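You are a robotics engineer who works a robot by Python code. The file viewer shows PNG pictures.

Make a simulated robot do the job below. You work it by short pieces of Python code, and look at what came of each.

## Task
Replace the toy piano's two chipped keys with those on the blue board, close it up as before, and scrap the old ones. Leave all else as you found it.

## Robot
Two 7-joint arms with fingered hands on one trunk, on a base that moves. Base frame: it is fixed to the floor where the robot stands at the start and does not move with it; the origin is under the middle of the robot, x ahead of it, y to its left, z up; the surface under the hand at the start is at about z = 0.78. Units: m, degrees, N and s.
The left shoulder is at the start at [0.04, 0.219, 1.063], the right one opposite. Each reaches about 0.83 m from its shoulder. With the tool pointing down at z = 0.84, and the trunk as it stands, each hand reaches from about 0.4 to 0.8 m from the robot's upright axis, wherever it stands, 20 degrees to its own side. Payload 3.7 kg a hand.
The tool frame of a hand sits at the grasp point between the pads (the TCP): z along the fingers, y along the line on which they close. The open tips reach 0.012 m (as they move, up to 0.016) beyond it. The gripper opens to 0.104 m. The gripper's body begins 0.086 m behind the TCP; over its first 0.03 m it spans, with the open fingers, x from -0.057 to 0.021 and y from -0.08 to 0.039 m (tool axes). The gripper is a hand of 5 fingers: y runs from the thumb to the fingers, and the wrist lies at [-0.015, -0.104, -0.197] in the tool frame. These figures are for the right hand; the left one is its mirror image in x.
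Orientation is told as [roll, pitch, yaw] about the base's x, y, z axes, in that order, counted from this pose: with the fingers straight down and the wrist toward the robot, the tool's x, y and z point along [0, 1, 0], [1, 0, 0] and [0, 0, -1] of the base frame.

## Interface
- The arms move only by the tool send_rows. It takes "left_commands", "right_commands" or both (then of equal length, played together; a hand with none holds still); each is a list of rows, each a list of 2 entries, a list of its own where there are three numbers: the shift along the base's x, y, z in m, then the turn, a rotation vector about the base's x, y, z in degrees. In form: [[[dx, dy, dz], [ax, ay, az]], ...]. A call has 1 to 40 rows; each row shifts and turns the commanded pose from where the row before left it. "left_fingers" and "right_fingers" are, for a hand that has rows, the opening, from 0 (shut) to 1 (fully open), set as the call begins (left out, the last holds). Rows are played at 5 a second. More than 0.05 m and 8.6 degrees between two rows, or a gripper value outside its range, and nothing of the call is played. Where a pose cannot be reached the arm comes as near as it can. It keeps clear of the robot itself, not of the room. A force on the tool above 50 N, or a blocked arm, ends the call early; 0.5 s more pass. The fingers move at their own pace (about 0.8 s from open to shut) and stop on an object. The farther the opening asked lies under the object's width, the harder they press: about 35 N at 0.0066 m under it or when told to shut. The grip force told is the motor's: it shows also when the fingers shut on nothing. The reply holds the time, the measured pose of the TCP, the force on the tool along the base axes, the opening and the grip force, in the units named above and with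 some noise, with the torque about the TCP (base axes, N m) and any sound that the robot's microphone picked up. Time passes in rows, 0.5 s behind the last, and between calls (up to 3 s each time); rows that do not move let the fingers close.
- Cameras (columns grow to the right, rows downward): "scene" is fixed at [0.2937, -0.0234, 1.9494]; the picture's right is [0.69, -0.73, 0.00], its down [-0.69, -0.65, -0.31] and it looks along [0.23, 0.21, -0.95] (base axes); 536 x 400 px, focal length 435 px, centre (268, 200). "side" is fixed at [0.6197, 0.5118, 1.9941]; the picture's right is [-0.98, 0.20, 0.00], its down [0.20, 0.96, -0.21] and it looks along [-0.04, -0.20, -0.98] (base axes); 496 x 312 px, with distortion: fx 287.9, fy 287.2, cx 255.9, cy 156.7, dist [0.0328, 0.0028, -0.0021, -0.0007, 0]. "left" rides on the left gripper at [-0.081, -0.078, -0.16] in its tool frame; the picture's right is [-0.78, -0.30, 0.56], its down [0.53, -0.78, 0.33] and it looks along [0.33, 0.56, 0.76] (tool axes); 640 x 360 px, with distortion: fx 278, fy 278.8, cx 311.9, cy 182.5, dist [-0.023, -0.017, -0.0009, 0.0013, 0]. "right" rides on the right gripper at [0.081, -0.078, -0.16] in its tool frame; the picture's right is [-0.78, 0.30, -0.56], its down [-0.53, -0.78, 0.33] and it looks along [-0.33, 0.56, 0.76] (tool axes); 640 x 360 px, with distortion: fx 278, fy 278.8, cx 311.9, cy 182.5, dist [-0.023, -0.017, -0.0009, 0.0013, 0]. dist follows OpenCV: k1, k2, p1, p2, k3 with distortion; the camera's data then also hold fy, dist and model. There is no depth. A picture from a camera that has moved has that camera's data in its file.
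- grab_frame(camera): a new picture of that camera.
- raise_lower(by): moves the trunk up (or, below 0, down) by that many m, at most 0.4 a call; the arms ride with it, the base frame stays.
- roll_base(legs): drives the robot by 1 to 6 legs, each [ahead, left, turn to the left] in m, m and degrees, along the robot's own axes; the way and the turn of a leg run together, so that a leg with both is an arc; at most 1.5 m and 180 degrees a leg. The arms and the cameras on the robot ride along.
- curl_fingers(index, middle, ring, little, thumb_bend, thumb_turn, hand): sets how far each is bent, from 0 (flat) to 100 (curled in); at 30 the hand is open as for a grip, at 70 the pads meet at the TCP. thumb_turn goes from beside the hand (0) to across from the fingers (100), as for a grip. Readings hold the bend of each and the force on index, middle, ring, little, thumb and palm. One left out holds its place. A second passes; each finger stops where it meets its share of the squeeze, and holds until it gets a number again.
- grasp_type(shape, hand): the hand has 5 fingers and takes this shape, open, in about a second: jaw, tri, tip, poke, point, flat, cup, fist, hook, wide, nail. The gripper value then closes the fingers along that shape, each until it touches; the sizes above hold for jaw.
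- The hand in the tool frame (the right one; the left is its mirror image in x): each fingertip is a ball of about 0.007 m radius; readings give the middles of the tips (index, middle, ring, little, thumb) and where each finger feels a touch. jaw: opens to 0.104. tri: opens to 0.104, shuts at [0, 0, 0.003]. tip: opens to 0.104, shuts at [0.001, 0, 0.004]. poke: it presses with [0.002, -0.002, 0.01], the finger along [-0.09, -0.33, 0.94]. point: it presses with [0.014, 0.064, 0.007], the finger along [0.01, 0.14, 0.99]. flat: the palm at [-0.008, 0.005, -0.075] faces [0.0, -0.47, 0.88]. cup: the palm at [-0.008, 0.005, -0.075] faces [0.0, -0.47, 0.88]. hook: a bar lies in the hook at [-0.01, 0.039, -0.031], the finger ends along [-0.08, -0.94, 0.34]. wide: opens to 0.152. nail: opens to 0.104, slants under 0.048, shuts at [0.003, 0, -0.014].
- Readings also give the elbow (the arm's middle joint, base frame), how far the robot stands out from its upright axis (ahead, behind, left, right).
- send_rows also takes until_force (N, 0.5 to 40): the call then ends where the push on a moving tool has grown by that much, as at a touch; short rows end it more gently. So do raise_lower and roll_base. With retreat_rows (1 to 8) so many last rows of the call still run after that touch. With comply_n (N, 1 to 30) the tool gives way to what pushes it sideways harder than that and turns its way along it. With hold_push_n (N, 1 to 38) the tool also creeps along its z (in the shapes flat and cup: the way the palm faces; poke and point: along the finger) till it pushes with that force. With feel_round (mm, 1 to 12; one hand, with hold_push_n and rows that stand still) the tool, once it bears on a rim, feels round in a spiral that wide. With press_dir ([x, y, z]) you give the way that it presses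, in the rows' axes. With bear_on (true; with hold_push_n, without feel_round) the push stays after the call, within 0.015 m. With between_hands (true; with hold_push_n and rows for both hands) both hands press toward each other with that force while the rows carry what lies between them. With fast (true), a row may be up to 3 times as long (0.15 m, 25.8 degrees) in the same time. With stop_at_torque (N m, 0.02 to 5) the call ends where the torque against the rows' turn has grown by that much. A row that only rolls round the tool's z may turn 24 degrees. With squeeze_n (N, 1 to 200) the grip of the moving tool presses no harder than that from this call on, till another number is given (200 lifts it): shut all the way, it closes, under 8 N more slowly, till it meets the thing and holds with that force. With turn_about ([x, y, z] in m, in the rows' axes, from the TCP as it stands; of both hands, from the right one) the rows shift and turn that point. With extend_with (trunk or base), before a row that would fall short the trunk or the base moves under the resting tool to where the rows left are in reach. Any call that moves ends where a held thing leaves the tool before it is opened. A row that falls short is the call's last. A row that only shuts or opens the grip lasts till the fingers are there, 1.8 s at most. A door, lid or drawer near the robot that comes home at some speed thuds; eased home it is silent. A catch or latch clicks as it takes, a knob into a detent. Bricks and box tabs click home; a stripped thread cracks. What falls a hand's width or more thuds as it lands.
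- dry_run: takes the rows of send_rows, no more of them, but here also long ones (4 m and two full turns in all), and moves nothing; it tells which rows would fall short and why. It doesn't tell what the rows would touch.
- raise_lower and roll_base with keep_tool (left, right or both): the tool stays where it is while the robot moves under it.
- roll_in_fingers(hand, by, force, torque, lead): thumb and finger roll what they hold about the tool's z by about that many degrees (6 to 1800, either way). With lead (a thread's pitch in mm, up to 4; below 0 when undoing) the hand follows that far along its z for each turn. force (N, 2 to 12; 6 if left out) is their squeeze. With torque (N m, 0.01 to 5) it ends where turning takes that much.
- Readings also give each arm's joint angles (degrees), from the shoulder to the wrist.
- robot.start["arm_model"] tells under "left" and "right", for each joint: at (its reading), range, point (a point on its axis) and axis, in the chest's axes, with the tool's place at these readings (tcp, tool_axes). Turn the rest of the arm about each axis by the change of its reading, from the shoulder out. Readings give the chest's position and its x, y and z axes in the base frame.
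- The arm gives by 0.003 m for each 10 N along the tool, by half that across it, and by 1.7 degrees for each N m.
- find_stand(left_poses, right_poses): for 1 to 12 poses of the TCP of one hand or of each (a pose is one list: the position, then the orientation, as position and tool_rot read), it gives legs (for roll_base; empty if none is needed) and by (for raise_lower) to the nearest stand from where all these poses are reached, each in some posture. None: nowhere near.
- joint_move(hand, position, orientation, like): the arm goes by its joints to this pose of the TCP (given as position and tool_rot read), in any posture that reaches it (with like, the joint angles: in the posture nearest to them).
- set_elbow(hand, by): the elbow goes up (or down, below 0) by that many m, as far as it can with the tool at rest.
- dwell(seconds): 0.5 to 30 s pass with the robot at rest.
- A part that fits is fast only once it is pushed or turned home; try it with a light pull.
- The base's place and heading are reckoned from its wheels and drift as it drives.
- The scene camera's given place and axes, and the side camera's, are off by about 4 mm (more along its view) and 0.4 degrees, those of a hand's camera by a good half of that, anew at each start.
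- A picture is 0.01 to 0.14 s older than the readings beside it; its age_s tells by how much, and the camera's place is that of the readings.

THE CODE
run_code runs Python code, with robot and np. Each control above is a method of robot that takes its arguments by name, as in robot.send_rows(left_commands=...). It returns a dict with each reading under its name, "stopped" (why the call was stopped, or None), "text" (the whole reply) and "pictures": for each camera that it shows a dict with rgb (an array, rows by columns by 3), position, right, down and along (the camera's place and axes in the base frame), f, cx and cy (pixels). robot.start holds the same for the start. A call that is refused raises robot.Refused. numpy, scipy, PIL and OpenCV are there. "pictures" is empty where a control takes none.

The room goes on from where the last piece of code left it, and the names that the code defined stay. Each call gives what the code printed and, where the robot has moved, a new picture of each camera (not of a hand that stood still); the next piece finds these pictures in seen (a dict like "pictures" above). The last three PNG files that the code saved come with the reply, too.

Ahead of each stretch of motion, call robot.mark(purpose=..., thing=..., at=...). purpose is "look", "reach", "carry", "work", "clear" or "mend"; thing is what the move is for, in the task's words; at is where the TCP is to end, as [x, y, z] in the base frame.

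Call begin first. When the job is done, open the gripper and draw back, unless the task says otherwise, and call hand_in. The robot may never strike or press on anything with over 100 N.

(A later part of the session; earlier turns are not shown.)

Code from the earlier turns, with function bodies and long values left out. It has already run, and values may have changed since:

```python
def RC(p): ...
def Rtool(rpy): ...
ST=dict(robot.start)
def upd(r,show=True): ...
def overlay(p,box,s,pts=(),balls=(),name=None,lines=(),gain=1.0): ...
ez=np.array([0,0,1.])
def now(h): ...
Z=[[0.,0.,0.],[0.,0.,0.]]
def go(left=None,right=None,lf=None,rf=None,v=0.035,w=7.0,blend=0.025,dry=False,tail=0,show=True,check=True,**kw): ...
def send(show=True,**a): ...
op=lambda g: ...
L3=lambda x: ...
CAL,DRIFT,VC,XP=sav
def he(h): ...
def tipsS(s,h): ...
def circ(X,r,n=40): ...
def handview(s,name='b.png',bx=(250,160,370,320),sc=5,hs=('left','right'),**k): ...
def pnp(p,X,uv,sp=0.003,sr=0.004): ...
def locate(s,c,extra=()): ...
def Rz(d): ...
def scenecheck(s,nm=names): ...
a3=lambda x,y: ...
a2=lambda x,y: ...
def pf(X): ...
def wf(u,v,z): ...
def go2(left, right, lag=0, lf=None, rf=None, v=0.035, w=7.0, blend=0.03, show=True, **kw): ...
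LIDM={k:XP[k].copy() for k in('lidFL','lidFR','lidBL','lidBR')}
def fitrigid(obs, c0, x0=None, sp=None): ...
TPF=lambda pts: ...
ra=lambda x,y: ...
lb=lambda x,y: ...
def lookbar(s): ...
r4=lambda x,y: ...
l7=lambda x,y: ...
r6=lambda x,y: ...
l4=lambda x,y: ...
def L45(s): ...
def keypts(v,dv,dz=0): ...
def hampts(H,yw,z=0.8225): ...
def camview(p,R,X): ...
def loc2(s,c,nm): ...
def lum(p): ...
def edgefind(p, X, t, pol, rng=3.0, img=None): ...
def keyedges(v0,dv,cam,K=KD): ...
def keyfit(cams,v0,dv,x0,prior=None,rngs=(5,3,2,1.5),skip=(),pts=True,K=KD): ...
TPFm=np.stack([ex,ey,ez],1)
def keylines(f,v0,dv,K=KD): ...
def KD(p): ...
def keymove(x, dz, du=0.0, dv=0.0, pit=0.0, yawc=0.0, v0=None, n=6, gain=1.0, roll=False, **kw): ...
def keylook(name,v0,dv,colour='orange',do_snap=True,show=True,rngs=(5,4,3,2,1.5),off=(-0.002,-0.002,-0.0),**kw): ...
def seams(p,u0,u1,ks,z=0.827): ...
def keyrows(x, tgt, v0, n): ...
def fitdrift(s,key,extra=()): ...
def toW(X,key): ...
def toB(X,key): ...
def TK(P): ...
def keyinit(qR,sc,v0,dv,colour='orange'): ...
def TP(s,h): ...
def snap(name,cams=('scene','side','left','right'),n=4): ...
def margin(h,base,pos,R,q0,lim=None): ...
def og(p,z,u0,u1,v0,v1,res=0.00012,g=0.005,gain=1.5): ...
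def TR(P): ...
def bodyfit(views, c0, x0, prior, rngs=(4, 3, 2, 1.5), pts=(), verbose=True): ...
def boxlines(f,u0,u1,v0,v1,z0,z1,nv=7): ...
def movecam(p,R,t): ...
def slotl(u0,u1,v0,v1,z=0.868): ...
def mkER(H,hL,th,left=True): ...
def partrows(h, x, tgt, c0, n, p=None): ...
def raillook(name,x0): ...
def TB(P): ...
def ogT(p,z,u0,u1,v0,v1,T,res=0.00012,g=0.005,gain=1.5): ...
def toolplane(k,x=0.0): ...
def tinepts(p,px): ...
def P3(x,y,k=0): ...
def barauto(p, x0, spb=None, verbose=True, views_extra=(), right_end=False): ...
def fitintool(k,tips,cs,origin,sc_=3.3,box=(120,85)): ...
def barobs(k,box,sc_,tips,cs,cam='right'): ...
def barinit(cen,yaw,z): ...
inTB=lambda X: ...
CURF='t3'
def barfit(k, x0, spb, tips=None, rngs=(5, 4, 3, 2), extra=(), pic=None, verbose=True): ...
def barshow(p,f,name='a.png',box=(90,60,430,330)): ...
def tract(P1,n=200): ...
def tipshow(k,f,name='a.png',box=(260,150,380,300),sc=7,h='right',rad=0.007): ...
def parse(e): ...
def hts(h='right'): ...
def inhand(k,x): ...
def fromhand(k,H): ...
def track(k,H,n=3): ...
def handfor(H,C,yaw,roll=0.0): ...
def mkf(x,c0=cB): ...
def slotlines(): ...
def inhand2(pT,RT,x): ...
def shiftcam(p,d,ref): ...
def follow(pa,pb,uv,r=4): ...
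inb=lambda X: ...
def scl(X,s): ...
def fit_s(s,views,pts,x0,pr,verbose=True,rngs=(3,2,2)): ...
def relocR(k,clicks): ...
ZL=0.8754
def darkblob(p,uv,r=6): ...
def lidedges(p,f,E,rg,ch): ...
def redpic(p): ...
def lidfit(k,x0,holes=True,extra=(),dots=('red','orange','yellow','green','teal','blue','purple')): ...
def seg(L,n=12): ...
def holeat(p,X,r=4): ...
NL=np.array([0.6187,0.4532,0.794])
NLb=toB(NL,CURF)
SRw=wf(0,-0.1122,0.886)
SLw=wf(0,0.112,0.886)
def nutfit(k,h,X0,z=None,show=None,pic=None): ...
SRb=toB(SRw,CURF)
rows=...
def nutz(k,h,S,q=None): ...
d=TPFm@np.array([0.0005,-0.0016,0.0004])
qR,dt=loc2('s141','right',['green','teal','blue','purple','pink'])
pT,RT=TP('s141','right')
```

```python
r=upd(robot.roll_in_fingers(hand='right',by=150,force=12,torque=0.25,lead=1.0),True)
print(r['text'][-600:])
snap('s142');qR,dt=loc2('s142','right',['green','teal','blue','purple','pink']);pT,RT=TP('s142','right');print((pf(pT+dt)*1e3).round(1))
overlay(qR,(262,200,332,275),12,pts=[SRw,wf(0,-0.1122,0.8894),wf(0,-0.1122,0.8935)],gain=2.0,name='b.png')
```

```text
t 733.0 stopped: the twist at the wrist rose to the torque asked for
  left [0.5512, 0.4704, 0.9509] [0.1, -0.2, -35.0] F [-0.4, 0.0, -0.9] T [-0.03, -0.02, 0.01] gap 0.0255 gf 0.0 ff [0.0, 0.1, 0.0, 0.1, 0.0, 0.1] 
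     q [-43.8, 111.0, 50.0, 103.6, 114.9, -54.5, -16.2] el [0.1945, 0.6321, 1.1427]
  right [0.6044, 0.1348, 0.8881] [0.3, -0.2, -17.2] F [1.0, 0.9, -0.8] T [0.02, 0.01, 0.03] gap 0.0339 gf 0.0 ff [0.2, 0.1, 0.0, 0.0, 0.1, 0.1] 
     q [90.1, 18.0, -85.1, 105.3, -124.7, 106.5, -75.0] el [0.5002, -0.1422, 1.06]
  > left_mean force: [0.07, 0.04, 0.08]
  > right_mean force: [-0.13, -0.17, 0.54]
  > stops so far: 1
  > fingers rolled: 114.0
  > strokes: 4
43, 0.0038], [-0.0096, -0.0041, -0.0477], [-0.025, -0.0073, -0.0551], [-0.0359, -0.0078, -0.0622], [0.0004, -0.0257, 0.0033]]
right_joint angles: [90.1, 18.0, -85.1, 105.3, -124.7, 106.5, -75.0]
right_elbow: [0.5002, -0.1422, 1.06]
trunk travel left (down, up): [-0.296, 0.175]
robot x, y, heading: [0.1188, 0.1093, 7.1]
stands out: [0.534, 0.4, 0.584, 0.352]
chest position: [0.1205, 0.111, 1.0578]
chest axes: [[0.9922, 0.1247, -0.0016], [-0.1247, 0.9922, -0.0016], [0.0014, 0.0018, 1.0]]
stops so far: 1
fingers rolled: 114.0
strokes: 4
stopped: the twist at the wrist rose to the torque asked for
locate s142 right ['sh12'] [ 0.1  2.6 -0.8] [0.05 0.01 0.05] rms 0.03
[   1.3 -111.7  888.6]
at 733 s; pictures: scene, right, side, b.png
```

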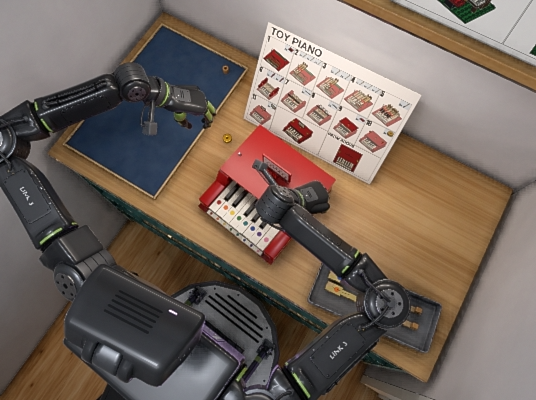

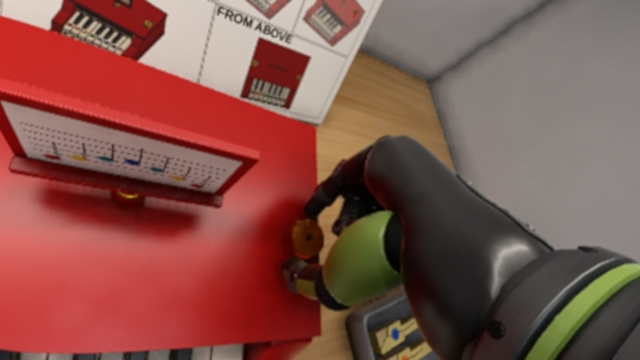

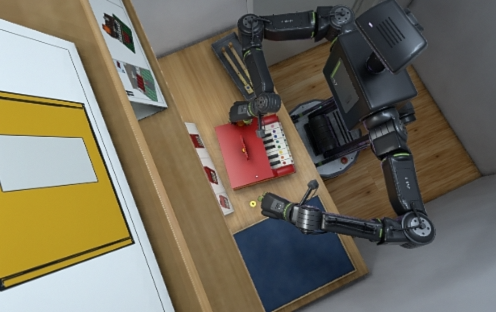

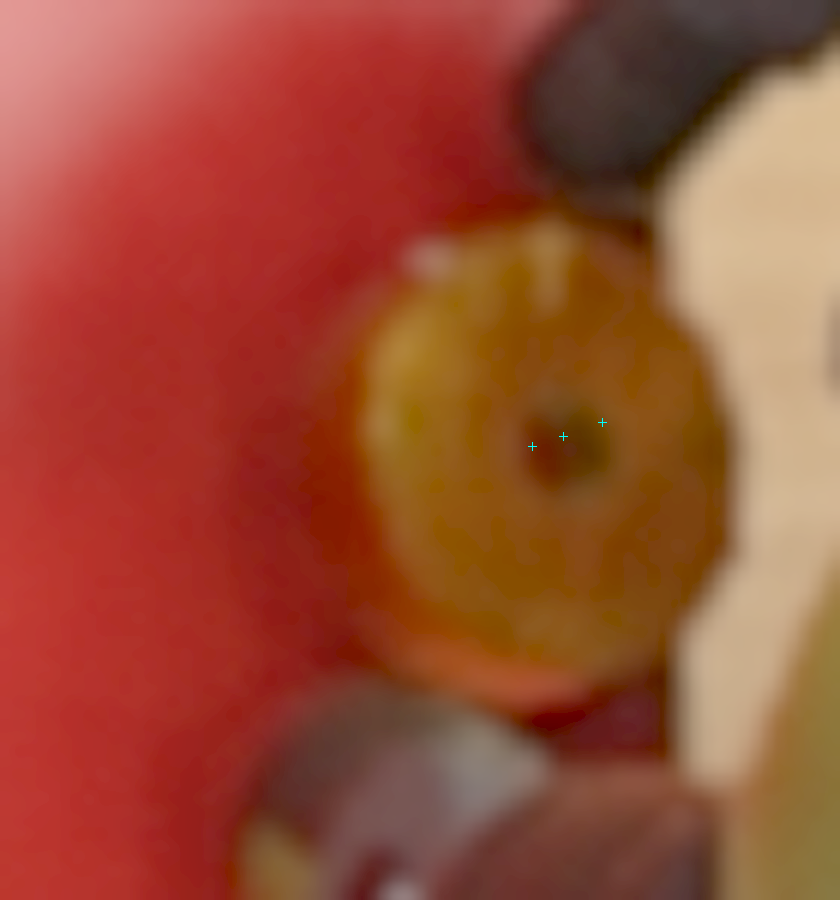

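```python
pr_,Rr_=now('right')
PRrest=np.array([0.56,-0.03,0.97])
WR=[(pr_+[0,0,0.035],Rr_),(pr_+[-0.01,-0.05,0.07],[0,0,-3]),(PRrest,[0,0,12])]
WL=[([0.60,0.462,0.90],[0,0,-20]),([NLb[0],NLb[1],0.86],[0,0,-12]),([NLb[0],NLb[1],0.822],[0,0,-12])]
go(left=WL,right=WR,dry=True)
go(left=WL+[(NLb,[0,0,-12])],dry=True)
robot.mark(purpose='reach',thing='left thumb nut',at=L3(NLb))
r=upd(robot.grasp_type(shape='tip',hand='left'),False)
r=go(left=WL,right=WR,lf=op(0.038),v=0.025,w=5,blend=0.02,squeeze_n=8)
snap('s143');X=nutfit('s143','left',NL,show='a.png')
```

```text
9 every row is in reach
left fingertips at the last pose, as now bent (base frame): [[0.637, 0.439, 0.821], [0.641, 0.457, 0.822], [0.619, 0.478, 0.88], [0.62, 0.489, 0.887], [0.601, 0.456, 0.821]]
right fingertips at the last pose, as now bent (base frame): [[0.585, -0.021, 0.964], [0.559, -0.037, 1.016], [0.56, -0.053, 1.024], [0.561, -0.064, 1.03], [0.537, -0.033, 0.965]]
8 every row is in reach
left fingertips at the last pose, as now bent (base frame): [[0.637, 0.439, 0.792], [0.641, 0.457, 0.793], [0.619, 0.478, 0.851], [0.62, 0.489, 0.858], [0.601, 0.456, 0.793]]
t 737.4 stopped: None
  left [0.6212, 0.4528, 0.8243] [0.2, -0.1, -12.0] F [-0.6, -0.3, -0.6] T [-0.01, -0.02, 0.03] gap 0.0353 gf 0.1 ff [0.0, 0.0, 0.0, 0.0, 0.0, 0.0] 
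     q [-55.4, 129.7, 34.0, 101.0, 85.5, -25.6, 33.4] el [0.284, 0.5914, 1.1636]
  right [0.5618, -0.0273, 0.9703] [-0.1, 0.0, 12.1] F [-0.5, 0.8, -0.3] T [0.03, -0.02, 0.0] gap 0.0339 gf 0.0 ff [0.1, 0.1, 0.0, 0.0, 0.0, 0.0] 
     q [105.5, 59.3, -83.0, 129.2, -104.6, 85.2, -114.5] el [0.3917, -0.3397, 1.1094]
  > left joints allow a turn about the tool's z of: [0.0, 0.0]
  > right joints allow a turn about the tool's z of: [310.0, -40.0]
  > stops so far: 1
s143 nut in tool [ 1.2 -0.9 30.2] tips [[0.6, 26.6, 4.0], [0.4, -27.3, 3.7]]
at 737 s; pictures: scene, right, left, side, a.png
```

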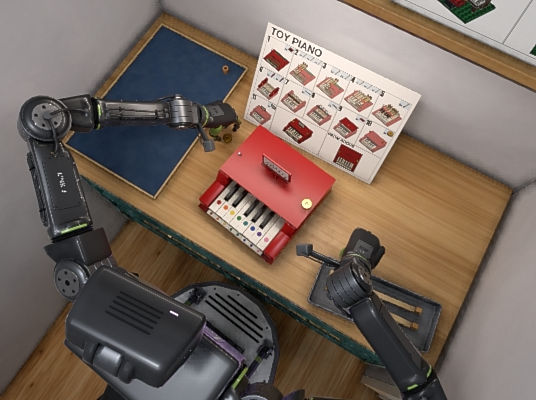

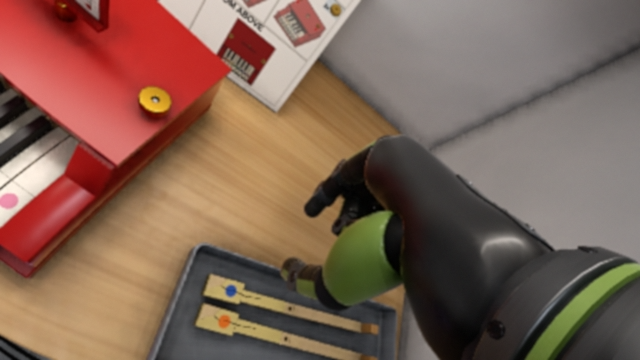

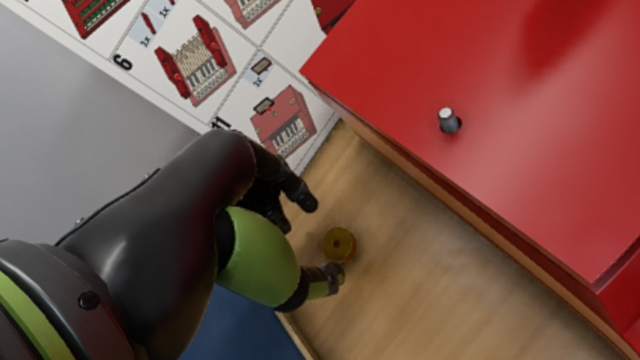

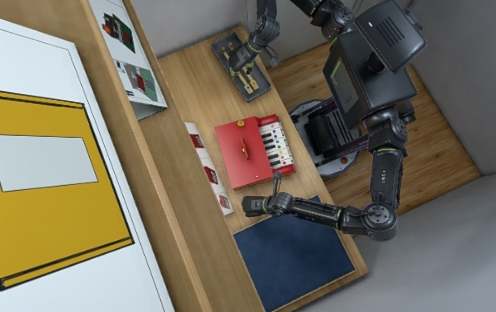

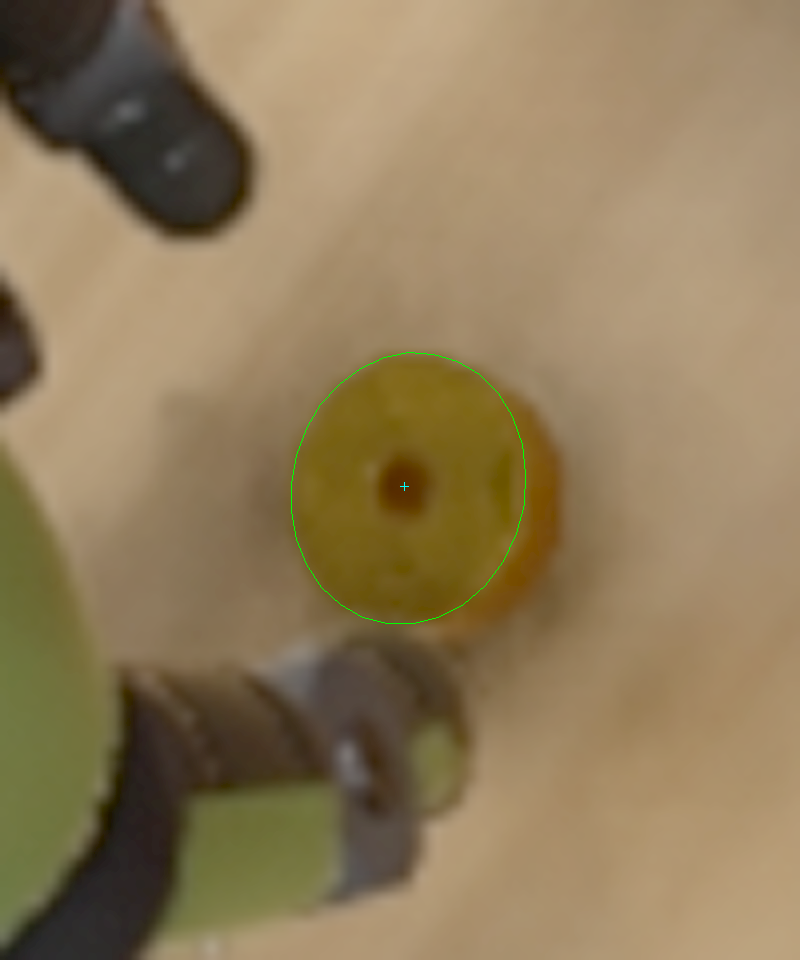

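```python
NL=X.copy();p0,R0_=now('left')
r=go(left=[(p0+R0_@np.array([0.0008,-0.0006,0.0302]),R0_)],v=0.011)
assert max(ST['left_finger forces'])<1.5
snap('s144');X=nutfit('s144','left',NL)
pT,RT=TP('s144','left');e_=RT.T@(X-pT);print(e_)
c_=np.array([e_[0]-0.0003,e_[1]+0.0003,e_[2]]);assert np.abs(c_).max()<0.003
r=send(left_commands=[[L3(now('left')[1]@c_),[0,0,0]],Z,Z,Z],left_fingers=0.0,squeeze_n=8)
snap('s145');X=nutfit('s145','left',X,show='a.png')
```

```text
t 738.7 stopped: None
  left [0.6192, 0.4531, 0.7951] [0.2, 0.0, -12.0] F [-0.1, 0.5, 0.0] T [0.01, -0.02, 0.02] gap 0.0353 gf 0.1 ff [0.0, 0.1, 0.1, 0.0, 0.0, 0.0] 
     q [-59.5, 130.4, 33.2, 100.3, 78.8, -22.3, 39.0] el [0.2948, 0.5885, 1.1548]
  right [0.5617, -0.0273, 0.9704] [0.0, 0.0, 12.1] F [-0.6, 0.8, -0.1] T [-0.02, -0.01, 0.0] gap 0.0339 gf 0.1 ff [0.0, 0.0, 0.2, 0.1, 0.0, 0.0] 
     q [105.5, 59.3, -83.0, 129.2, -104.7, 85.2, -114.5] el [0.3917, -0.3397, 1.1094]
  > left joints allow a turn about the tool's z of: [0.0, 0.0]
  > stops so far: 1
s144 nut in tool [ 0.6  0.5 -0.5] tips [[0.6, 26.6, 4.0], [0.4, -27.3, 3.7]]
[ 0.0006  0.0005 -0.0005]
t 740.0 stopped: None
  left [0.6204, 0.4533, 0.7951] [0.2, 0.0, -12.0] F [0.5, -0.5, 0.3] T [0.03, 0.04, 0.04] gap 0.0197 gf 7.9 ff [6.9, 0.1, 0.0, 0.0, 7.2, 0.0] 
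     q [-59.5, 130.5, 33.2, 100.0, 79.2, -22.3, 38.7] el [0.2948, 0.5879, 1.1541]
  right [0.5618, -0.0273, 0.9703] [0.0, 0.0, 12.1] F [0.2, -0.4, -0.4] T [0.02, 0.01, -0.02] gap 0.0339 gf 0.1 ff [0.1, 0.0, 0.0, 0.0, 0.0, 0.0] 
     q [105.5, 59.3, -83.0, 129.2, -104.6, 85.2, -114.5] el [0.3917, -0.3397, 1.1094]
  > left_mean force: [0.01, -0.28, 0.45]
  > left_touch: [[0.0016, 0.0129, 0.0034], -, -, -, [0.0012, -0.0129, 0.003]]
  > right_mean force: [-0.02, -0.01, -0.52]
  > left joints allow a turn about the tool's z of: [0.0, 0.0]
  > stops so far: 1
s145 nut in tool [ 1.  -0.8 -0.6] tips [[-0.2, 16.9, 4.0], [0.2, -18.6, 3.1]]
at 740 s; pictures: scene, left, side, a.png
```

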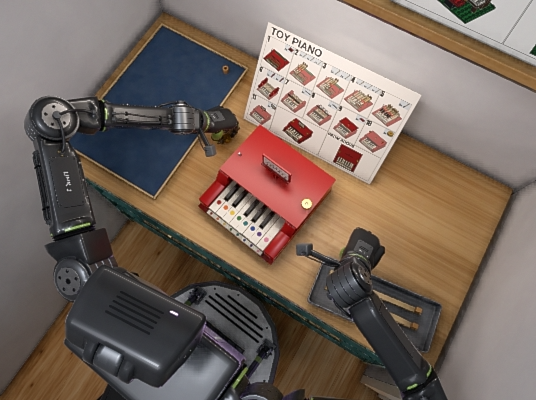

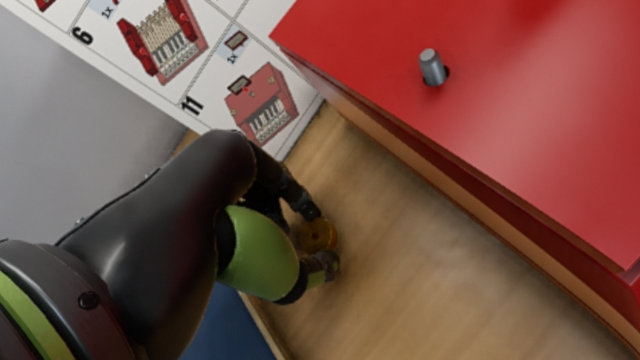

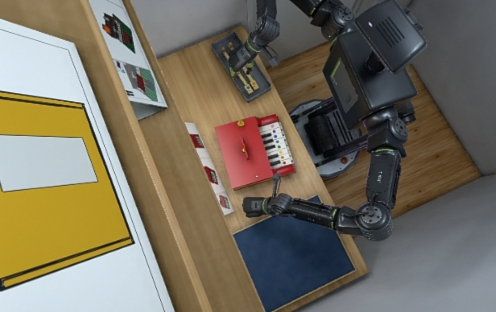

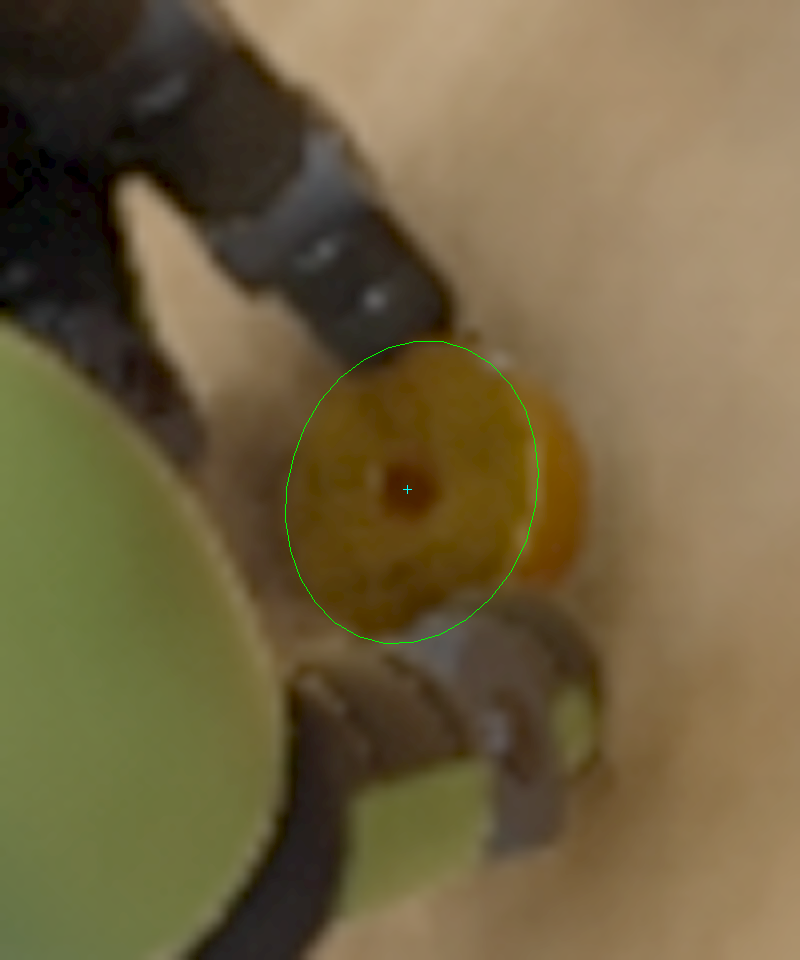

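```python
NT=np.array([0.001,-0.0008,-0.0006]);YN=-28
SLb=toB(SLw,CURF);Pn=SLb+[0,0,0.032]-Rtool([0,0,YN])@NT
robot.mark(purpose='carry',thing='left thumb nut',at=L3(SLb+[0,0,0.007]))
r=go(left=[([0.618,0.451,0.895],[0,0,-18]),([0.60,0.40,0.923],[0,0,-24]),(Pn,[0,0,YN])],v=0.03,blend=0.025,tail=1)
snap('s146');qL,dt=loc2('s146','left',['red','orange','yellow','green','teal']);pT,RT=TP('s146','left');print((pf(pT+dt+RT@NT)*1e3).round(1))
circ=lambda S,z_,r_=0.003:[np.array([S[0]+r_*np.cos(t),S[1]+r_*np.sin(t),z_]) for t in np.linspace(0,6.3,20)]
overlay(qL,(295,205,365,270),12,pts=[SLw,wf(0,0.112,ZL),pT+dt+RT@NT],lines=[circ(SLw,0.886),circ(SLw,ZL)],gain=2.0,name='b.png')
```

```text
t 743.0 stopped: None
  left [0.5849, 0.3568, 0.9186] [0.1, 0.1, -27.9] F [-0.6, 1.1, 0.0] T [0.01, -0.01, 0.03] gap 0.0194 gf 3.9 ff [4.0, 0.0, 0.0, 0.1, 4.1, 0.0] 
     q [-44.6, 131.9, 41.5, 110.7, 102.4, -34.7, 18.1] el [0.2683, 0.5756, 1.2034]
  right [0.5618, -0.0275, 0.9703] [0.0, 0.0, 12.1] F [-0.2, 0.0, -0.1] T [0.0, 0.0, 0.0] gap 0.0339 gf 0.0 ff [0.0, 0.0, 0.0, 0.0, 0.0, 0.0] 
     q [105.5, 59.3, -83.0, 129.2, -104.7, 85.2, -114.5] el [0.3917, -0.3397, 1.1094]
  > left_touch: [[0.0005, 0.0122, 0.0043], -, -, -, [0.0024, -0.014, 0.0031]]
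  > left joints allow a turn about the tool's z of: [90.0, -80.0]
  > stops so far: 1
locate s146 left ['red', 'orange', 'yellow', 'green', 'teal', 'sh0', 'sh1', 'sh2', 'sh7', 'sh8', 'sh12'] [-0.3 -0.8 -0.3] [-0.07  0.03  0.17] rms 0.21
[  0.3 112.1 917.1]
at 743 s; pictures: scene, left, side, b.png
```

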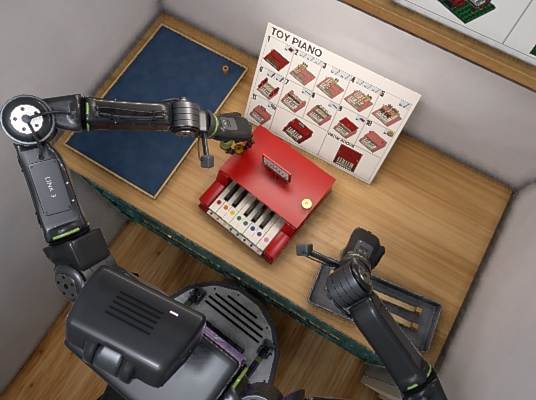

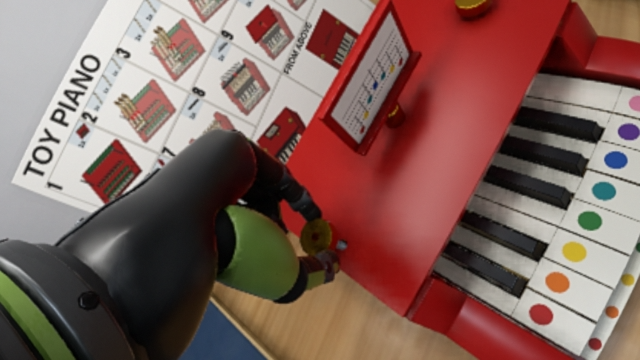

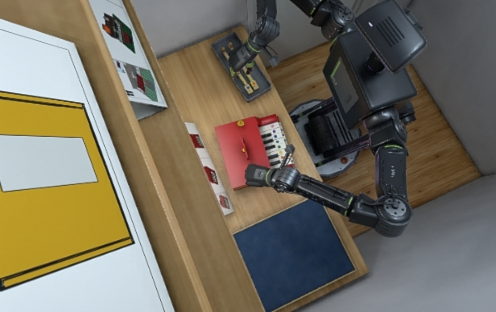

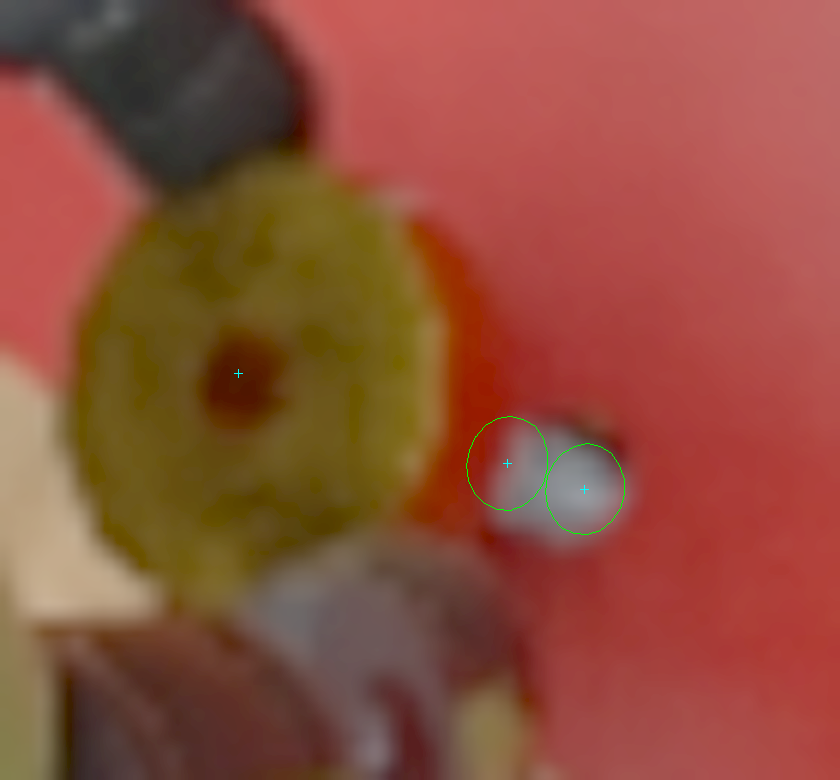

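```python
rows=[[[0,0,d_],[0,0,0]] for d_ in (-0.004,-0.005,-0.004,-0.003)]+[[[0,0,-0.0015],[0,0,0]]]*8
r=send(left_commands=rows,until_force=2.5)
snap('s147');qL,dt=loc2('s147','left',['red','orange','yellow','green','teal']);pT,RT=TP('s147','left');print((pf(pT+dt+RT@NT)*1e3).round(1))
overlay(qL,(285,200,355,270),12,pts=[SLw,wf(0,0.112,0.8894),wf(0,0.112,0.8935)],gain=2.0,name='b.png')
```

```text
t 745.7 stopped: stopped in row 11 (left hand): the force on the tool changed by as much as was asked; the commanded pose now lies on the row's line, as far along as the tool got
  left [0.5853, 0.359, 0.8964] [0.1, 0.1, -27.9] F [-1.8, -1.1, -1.1] T [-0.02, 0.04, 0.01] gap 0.0205 gf 5.4 ff [5.4, 0.0, 0.1, 0.0, 6.2, 0.0] 
     q [-46.7, 132.3, 39.6, 111.1, 98.8, -31.4, 20.4] el [0.2742, 0.5779, 1.2017]
  right [0.5619, -0.0278, 0.9702] [0.0, 0.0, 12.1] F [-0.7, -0.2, 0.1] T [0.02, 0.02, 0.0] gap 0.0339 gf 0.0 ff [0.0, 0.0, 0.0, 0.0, 0.0, 0.0] 
     q [105.5, 59.3, -83.0, 129.1, -104.7, 85.2, -114.6] el [0.3917, -0.3397, 1.1094]
  > left_touch: [[0.0017, 0.013, 0.0035], -, -, -, [0.0001, -0.014, 0.0024]]
  > left joints allow a turn about the tool's z of: [80.0, -80.0]
  > stops so far: 1
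  > stopped in row 11 (left hand): the force on the tool changed by as much as was asked; the commanded pose now lies on the row's line, as far along as the tool got
locate s147 left ['red', 'orange', 'yellow', 'green', 'teal', 'sh0', 'sh1', 'sh2', 'sh7'] [0.4 1.  0.3] [-0.01  0.14  0.12] rms 0.22
[  0.6 113.1 894.6]
at 746 s; pictures: scene, left, side, b.png
```

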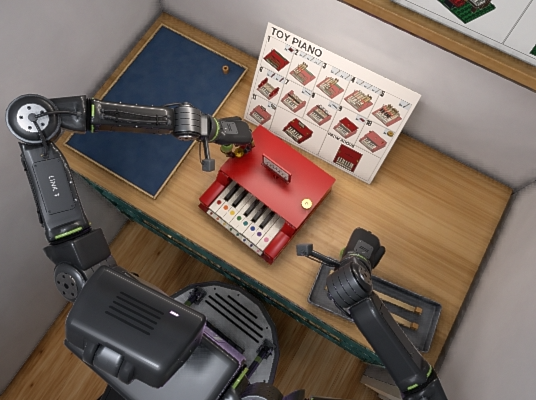

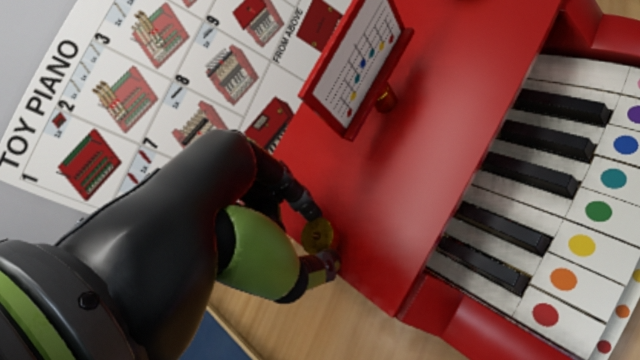

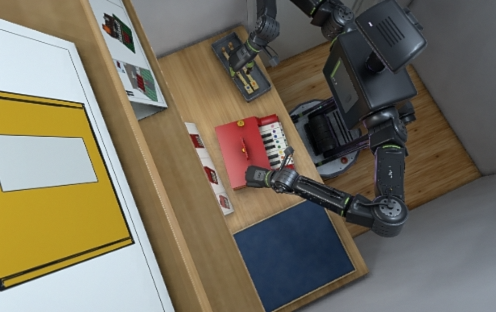

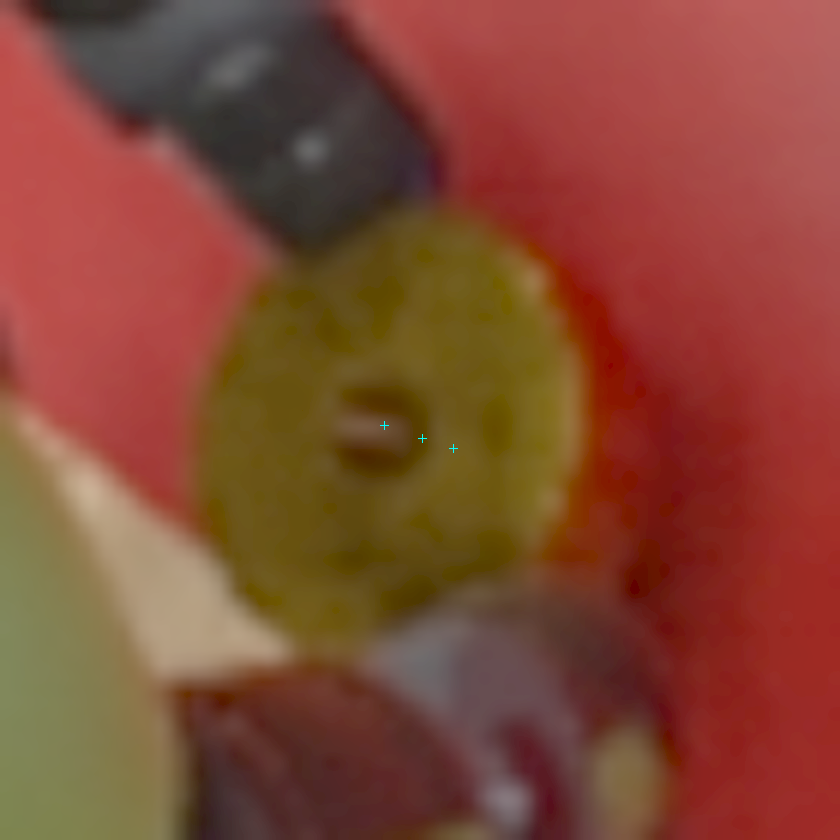

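```python
robot.mark(purpose='work',thing='left thumb nut',at=L3(SLb+[0,0,0.0035]))
r=send(left_commands=[[[-0.0009,-0.0008,0],[0,0,0]],Z,Z,Z],hold_push_n=2)
r=upd(robot.roll_in_fingers(hand='left',by=1440,force=8,torque=0.08,lead=1.0),True)
snap('s148');qL,dt=loc2('s148','left',['red','orange','yellow','green','teal']);pT,RT=TP('s148','left');print((pf(pT+dt)*1e3).round(1))
overlay(qL,(285,200,355,270),12,pts=[SLw,wf(0,0.112,0.8894),wf(0,0.112,0.8935)],gain=2.0,name='b.png')
```

```text
t 746.6 stopped: None
  left [0.5849, 0.3569, 0.8946] [0.1, 0.0, -27.8] F [-1.5, -1.4, 2.7] T [-0.02, 0.01, 0.02] gap 0.0197 gf 7.8 ff [7.4, 0.0, 0.1, 0.0, 8.1, 0.0] 
     q [-46.6, 132.4, 39.4, 111.4, 98.2, -31.1, 21.0] el [0.2742, 0.5779, 1.2017]
  right [0.5617, -0.0268, 0.97] [0.0, 0.0, 12.1] F [-0.4, -0.2, 0.3] T [-0.03, -0.03, -0.01] gap 0.0339 gf 0.0 ff [0.1, 0.0, 0.0, 0.0, 0.0, 0.0] 
     q [105.5, 59.3, -83.0, 129.1, -104.7, 85.2, -114.6] el [0.3917, -0.3397, 1.1094]
  > left_mean force: [-1.38, -1.43, 1.74]
  > left_touch: [[0.0004, 0.0129, 0.0043], -, -, -, [0.0016, -0.0133, 0.0025]]
  > right_mean force: [0.12, 0.03, -0.06]
  > left joints allow a turn about the tool's z of: [80.0, -80.0]
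  > stops so far: 1
t 804.0 stopped: the twist at the wrist rose to the torque asked for
  left [0.584, 0.3569, 0.8898] [0.1, 0.1, -27.9] F [-0.2, 0.1, -0.3] T [0.0, 0.03, 0.01] gap 0.0266 gf 0.0 ff [0.1, 0.0, 0.0, 0.0, 0.1, 0.0] 
     q [-47.0, 132.6, 39.1, 111.5, 97.5, -30.5, 21.5] el [0.2756, 0.5768, 1.203]
  right [0.5617, -0.0264, 0.9701] [0.0, 0.0, 12.1] F [-0.3, -0.5, -0.6] T [-0.02, 0.0, -0.01] gap 0.0339 gf 0.1 ff [0.0, 0.0, 0.0, 0.0, 0.0, 0.1] 
     q [105.5, 59.3, -83.0, 129.2, -104.7, 85.2, -114.5] el [0.3917, -0.3397, 1.1094]
  > stops so far: 1
  > fingers rolled: 1103.0
  > strokes: 29
locate s148 left ['red', 'orange', 'yellow', 'green', 'teal', 'sh0', 'sh1', 'sh2', 'sh7'] [-1.1  0.1  0.4] [-0.04  0.07  0.09] rms 0.25
[  0.1 111.2 888.5]
at 804 s; pictures: scene, left, side, b.png
```

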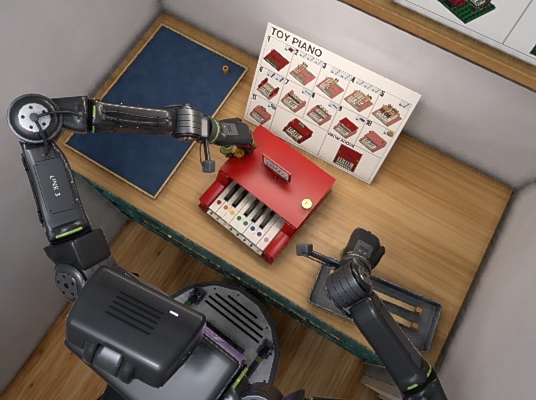

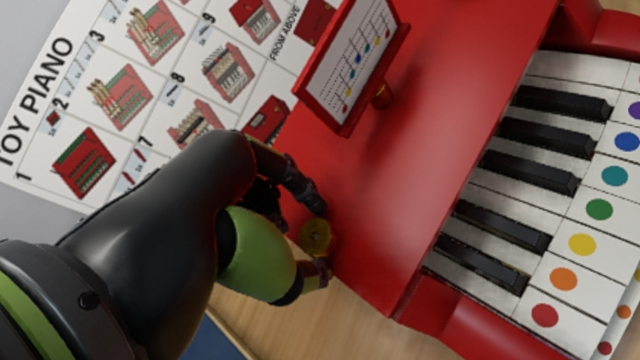

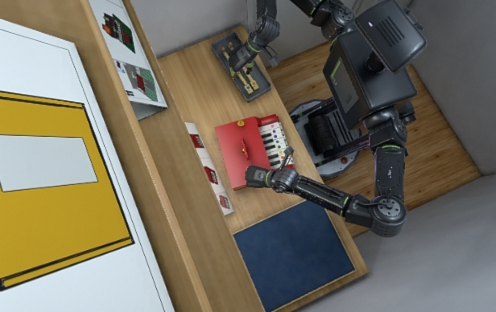

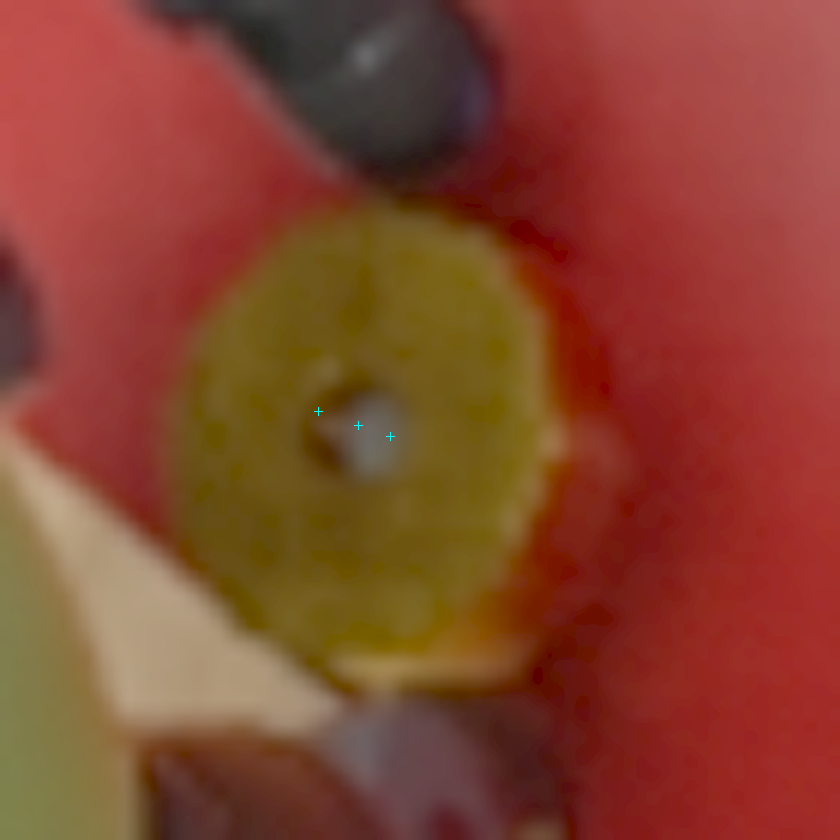

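```python
r=upd(robot.roll_in_fingers(hand='left',by=180,force=12,torque=0.25,lead=1.0),True)
print([ln for ln in r['text'].split('\n') if 'sound' in ln.lower() or 'crack' in ln.lower() or 'click' in ln.lower()])
snap('s149');qL,dt=loc2('s149','left',['red','orange','yellow','green','teal']);pT,RT=TP('s149','left');print((pf(pT+dt)*1e3).round(1))
overlay(qL,(285,200,355,270),12,pts=[SLw,wf(0,0.112,0.8894),wf(0,0.112,0.8935)],gain=2.0,name='b.png')
```

```text
t 828.2 stopped: None
  left [0.5789, 0.348, 0.8889] [0.1, 0.1, -59.0] F [1.7, 0.7, 6.4] T [0.07, 0.08, 0.06] gap 0.025 gf 0.1 ff [0.3, 0.1, 0.0, 0.0, 0.2, 0.0] 
     q [-62.7, 128.1, 57.8, 100.1, 125.1, -44.8, -34.6] el [0.2905, 0.5927, 1.1463]
  right [0.5616, -0.0266, 0.9701] [0.0, 0.0, 12.1] F [0.2, -0.8, 0.1] T [-0.02, 0.03, -0.03] gap 0.0339 gf 0.1 ff [0.1, 0.0, 0.0, 0.0, 0.0, 0.0] 
     q [105.5, 59.3, -83.0, 129.1, -104.7, 85.2, -114.6] el [0.3917, -0.3397, 1.1094]
  > left_mean force: [-0.06, -0.33, 8.29]
  > right_mean force: [0.24, 0.0, 0.06]
  > stops so far: 1
  > fingers rolled: 180.0
  > strokes: 7
[]
locate s149 left ['red', 'orange', 'yellow', 'green', 'teal', 'sh2', 'sh3', 'sh8'] [-0.6 -1.4  0.6] [-0.14  0.1   0.21] rms 0.18
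[ -5.2 101.8 887. ]
at 828 s; pictures: scene, left, side, b.png
```

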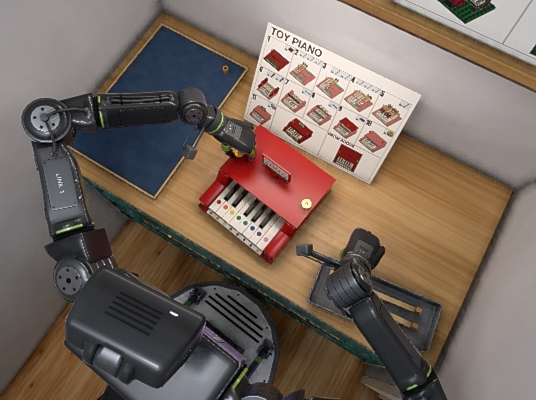

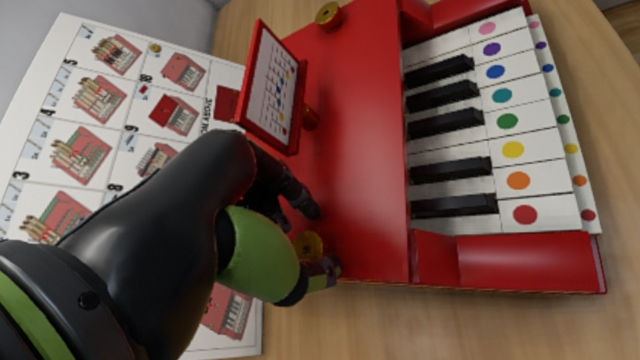

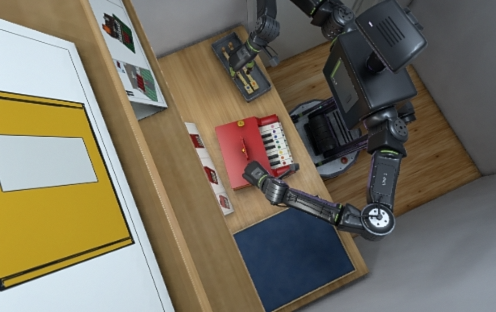

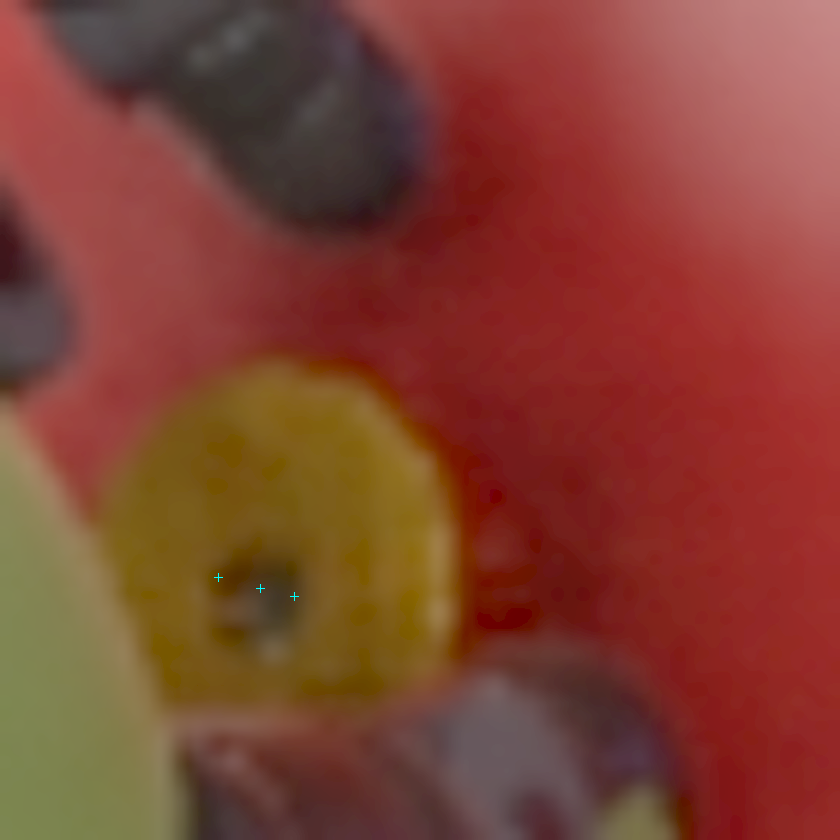

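```python
overlay(qL,(200,0,620,300),3,pts=[LIDM[k] for k in LIDM]+[XP['nutR'],XP['nutL']]+[XP[k] for k in('red','orange','yellow','green','teal','blue','purple','pink')],gain=1.5,name='a.png')
print(ST['left_fingertips'],ST.get('left_touch'),r.get('left_touch'))
print(r['text'][:900])
```

```text
[[-0.0006, 0.0202, 0.0046], [0.0088, -0.0041, -0.0466], [0.025, -0.0077, -0.0554], [0.0365, -0.0079, -0.0626], [-0.0001, -0.0222, 0.0026]] [[0.0004, 0.0129, 0.0043], None, None, None, [0.0016, -0.0133, 0.0025]] None
clock: 828.2
left_position: [0.5789, 0.348, 0.8889]
left_tool_rot: [0.1, 0.1, -59.0]
left_contact_force: [1.7, 0.7, 6.4]
left_mean force: [-0.06, -0.33, 8.29]
left_torque: [0.07, 0.08, 0.06]
left_finger_gap: 0.025
left_gripper_force: 0.1
left_shape: tip
left_bend: [59.0, 93.0, 95.0, 96.0, 60.0, 100.0]
left_finger forces: [0.3, 0.1, 0.0, 0.0, 0.2, 0.0]
left_fingertips: [[-0.0006, 0.0202, 0.0046], [0.0088, -0.0041, -0.0466], [0.025, -0.0077, -0.0554], [0.0365, -0.0079, -0.0626], [-0.0001, -0.0222, 0.0026]]
left_joint angles: [-62.7, 128.1, 57.8, 100.1, 125.1, -44.8, -34.6]
left_elbow: [0.2905, 0.5927, 1.1463]
right_position: [0.5616, -0.0266, 0.9701]
right_tool_rot: [0.0, 0.0, 12.1]
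right_contact_force: [0.2, -0.8, 0.1]
right_mean force: [0.24, 0.0, 0.06]
right_torque: [-0.02, 0.03, -0.03]
right_finger_gap: 0.0339
right_gripper_force: 0.1
right_shape: tip
right_bend: [57.0, 93.0, 95.0, 96.
at 828 s; pictures: a.png
```

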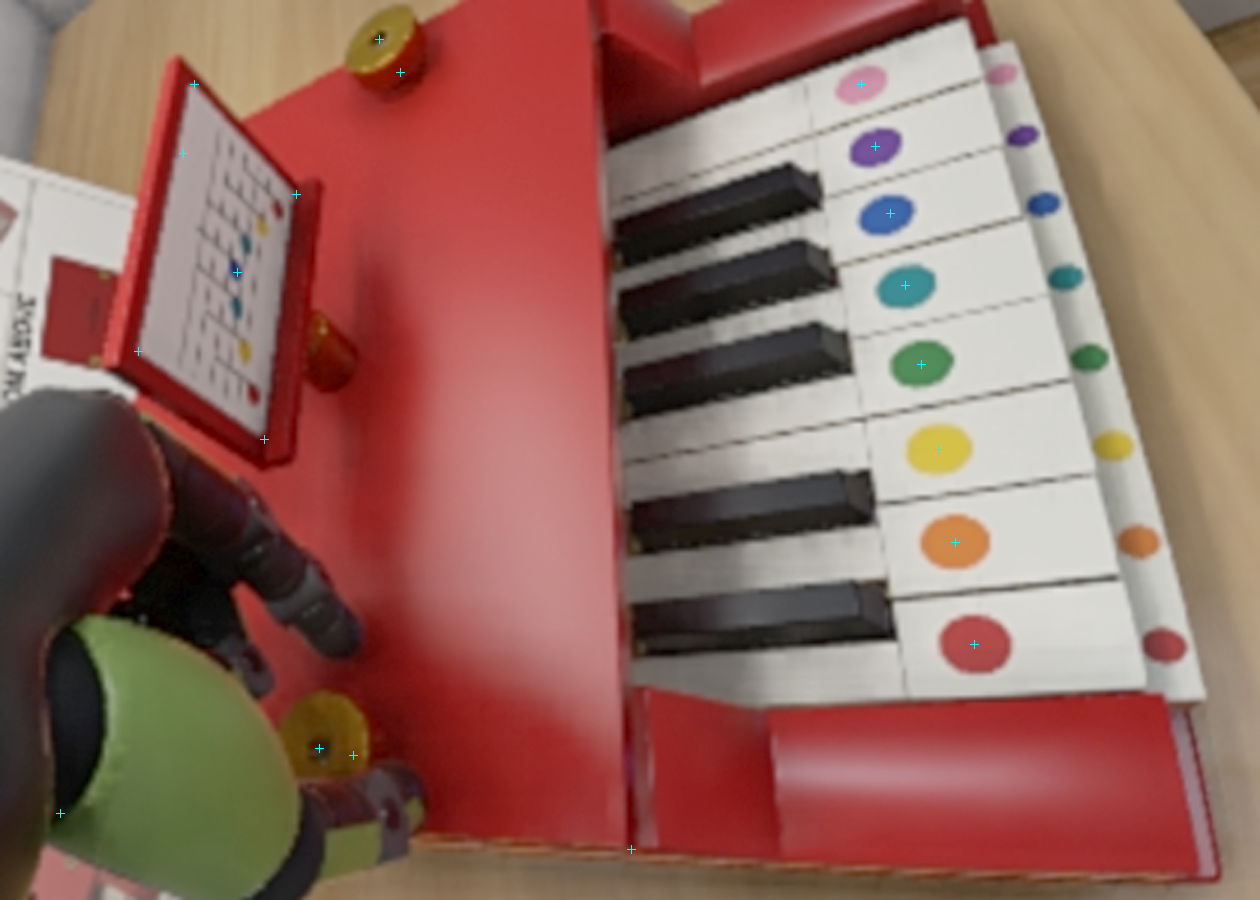

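```python
PN_=toB(wf(0,0.112,0.8905),CURF)-dt*[1,1,1]
robot.mark(purpose='mend',thing='left thumb nut',at=L3(PN_))
p0,R0_=now('left')
r=go(left=[(p0+[0,0,0.016],R0_),(PN_+[0,0,0.018],[0,0,-22])],lf=op(0.038),v=0.008,w=7,blend=0.005,tail=1,squeeze_n=25)
snap('s150');qL,dt=loc2('s150','left',['red','orange','yellow','green','teal']);pT,RT=TP('s150','left');print((pf(pT+dt)*1e3).round(1))
overlay(qL,(285,195,365,285),10,pts=[wf(0,0.112,0.8894)],lines=[circ(SLw,0.8894,0.013)],gain=2.0,name='b.png');print(ST['left_fingertips'])
```

```text
t 830.7 stopped: None
  left [0.5866, 0.3584, 0.91] [-0.1, 0.0, -22.1] F [0.4, 1.1, 0.5] T [0.03, 0.03, -0.02] gap 0.0343 gf 0.0 ff [0.1, 0.0, 0.0, 0.1, 0.1, 0.0] 
     q [-38.8, 138.3, 31.0, 112.3, 100.5, -27.0, 28.7] el [0.2704, 0.5554, 1.2377]
  right [0.5619, -0.0266, 0.97] [0.0, 0.0, 12.1] F [-1.0, 0.0, -0.2] T [-0.02, 0.0, -0.01] gap 0.0339 gf 0.1 ff [0.1, 0.1, 0.0, 0.0, 0.1, 0.0] 
     q [105.5, 59.3, -82.9, 129.1, -104.6, 85.2, -114.6] el [0.3917, -0.3397, 1.1094]
  > left joints allow a turn about the tool's z of: [90.0, -80.0]
  > stops so far: 1
locate s150 left ['red', 'orange', 'yellow', 'green', 'teal', 'sh0', 'sh1', 'sh7', 'sh12'] [-1.3 -0.7  0.2] [-0.12  0.16  0.25] rms 0.21
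[  0.9 112.4 908.4]
[[-0.0005, 0.0265, 0.0044], [0.0088, -0.0041, -0.0466], [0.025, -0.0077, -0.0554], [0.0357, -0.0089, -0.0622], [-0.0002, -0.0268, 0.0039]]
at 831 s; pictures: scene, left, side, b.png
```

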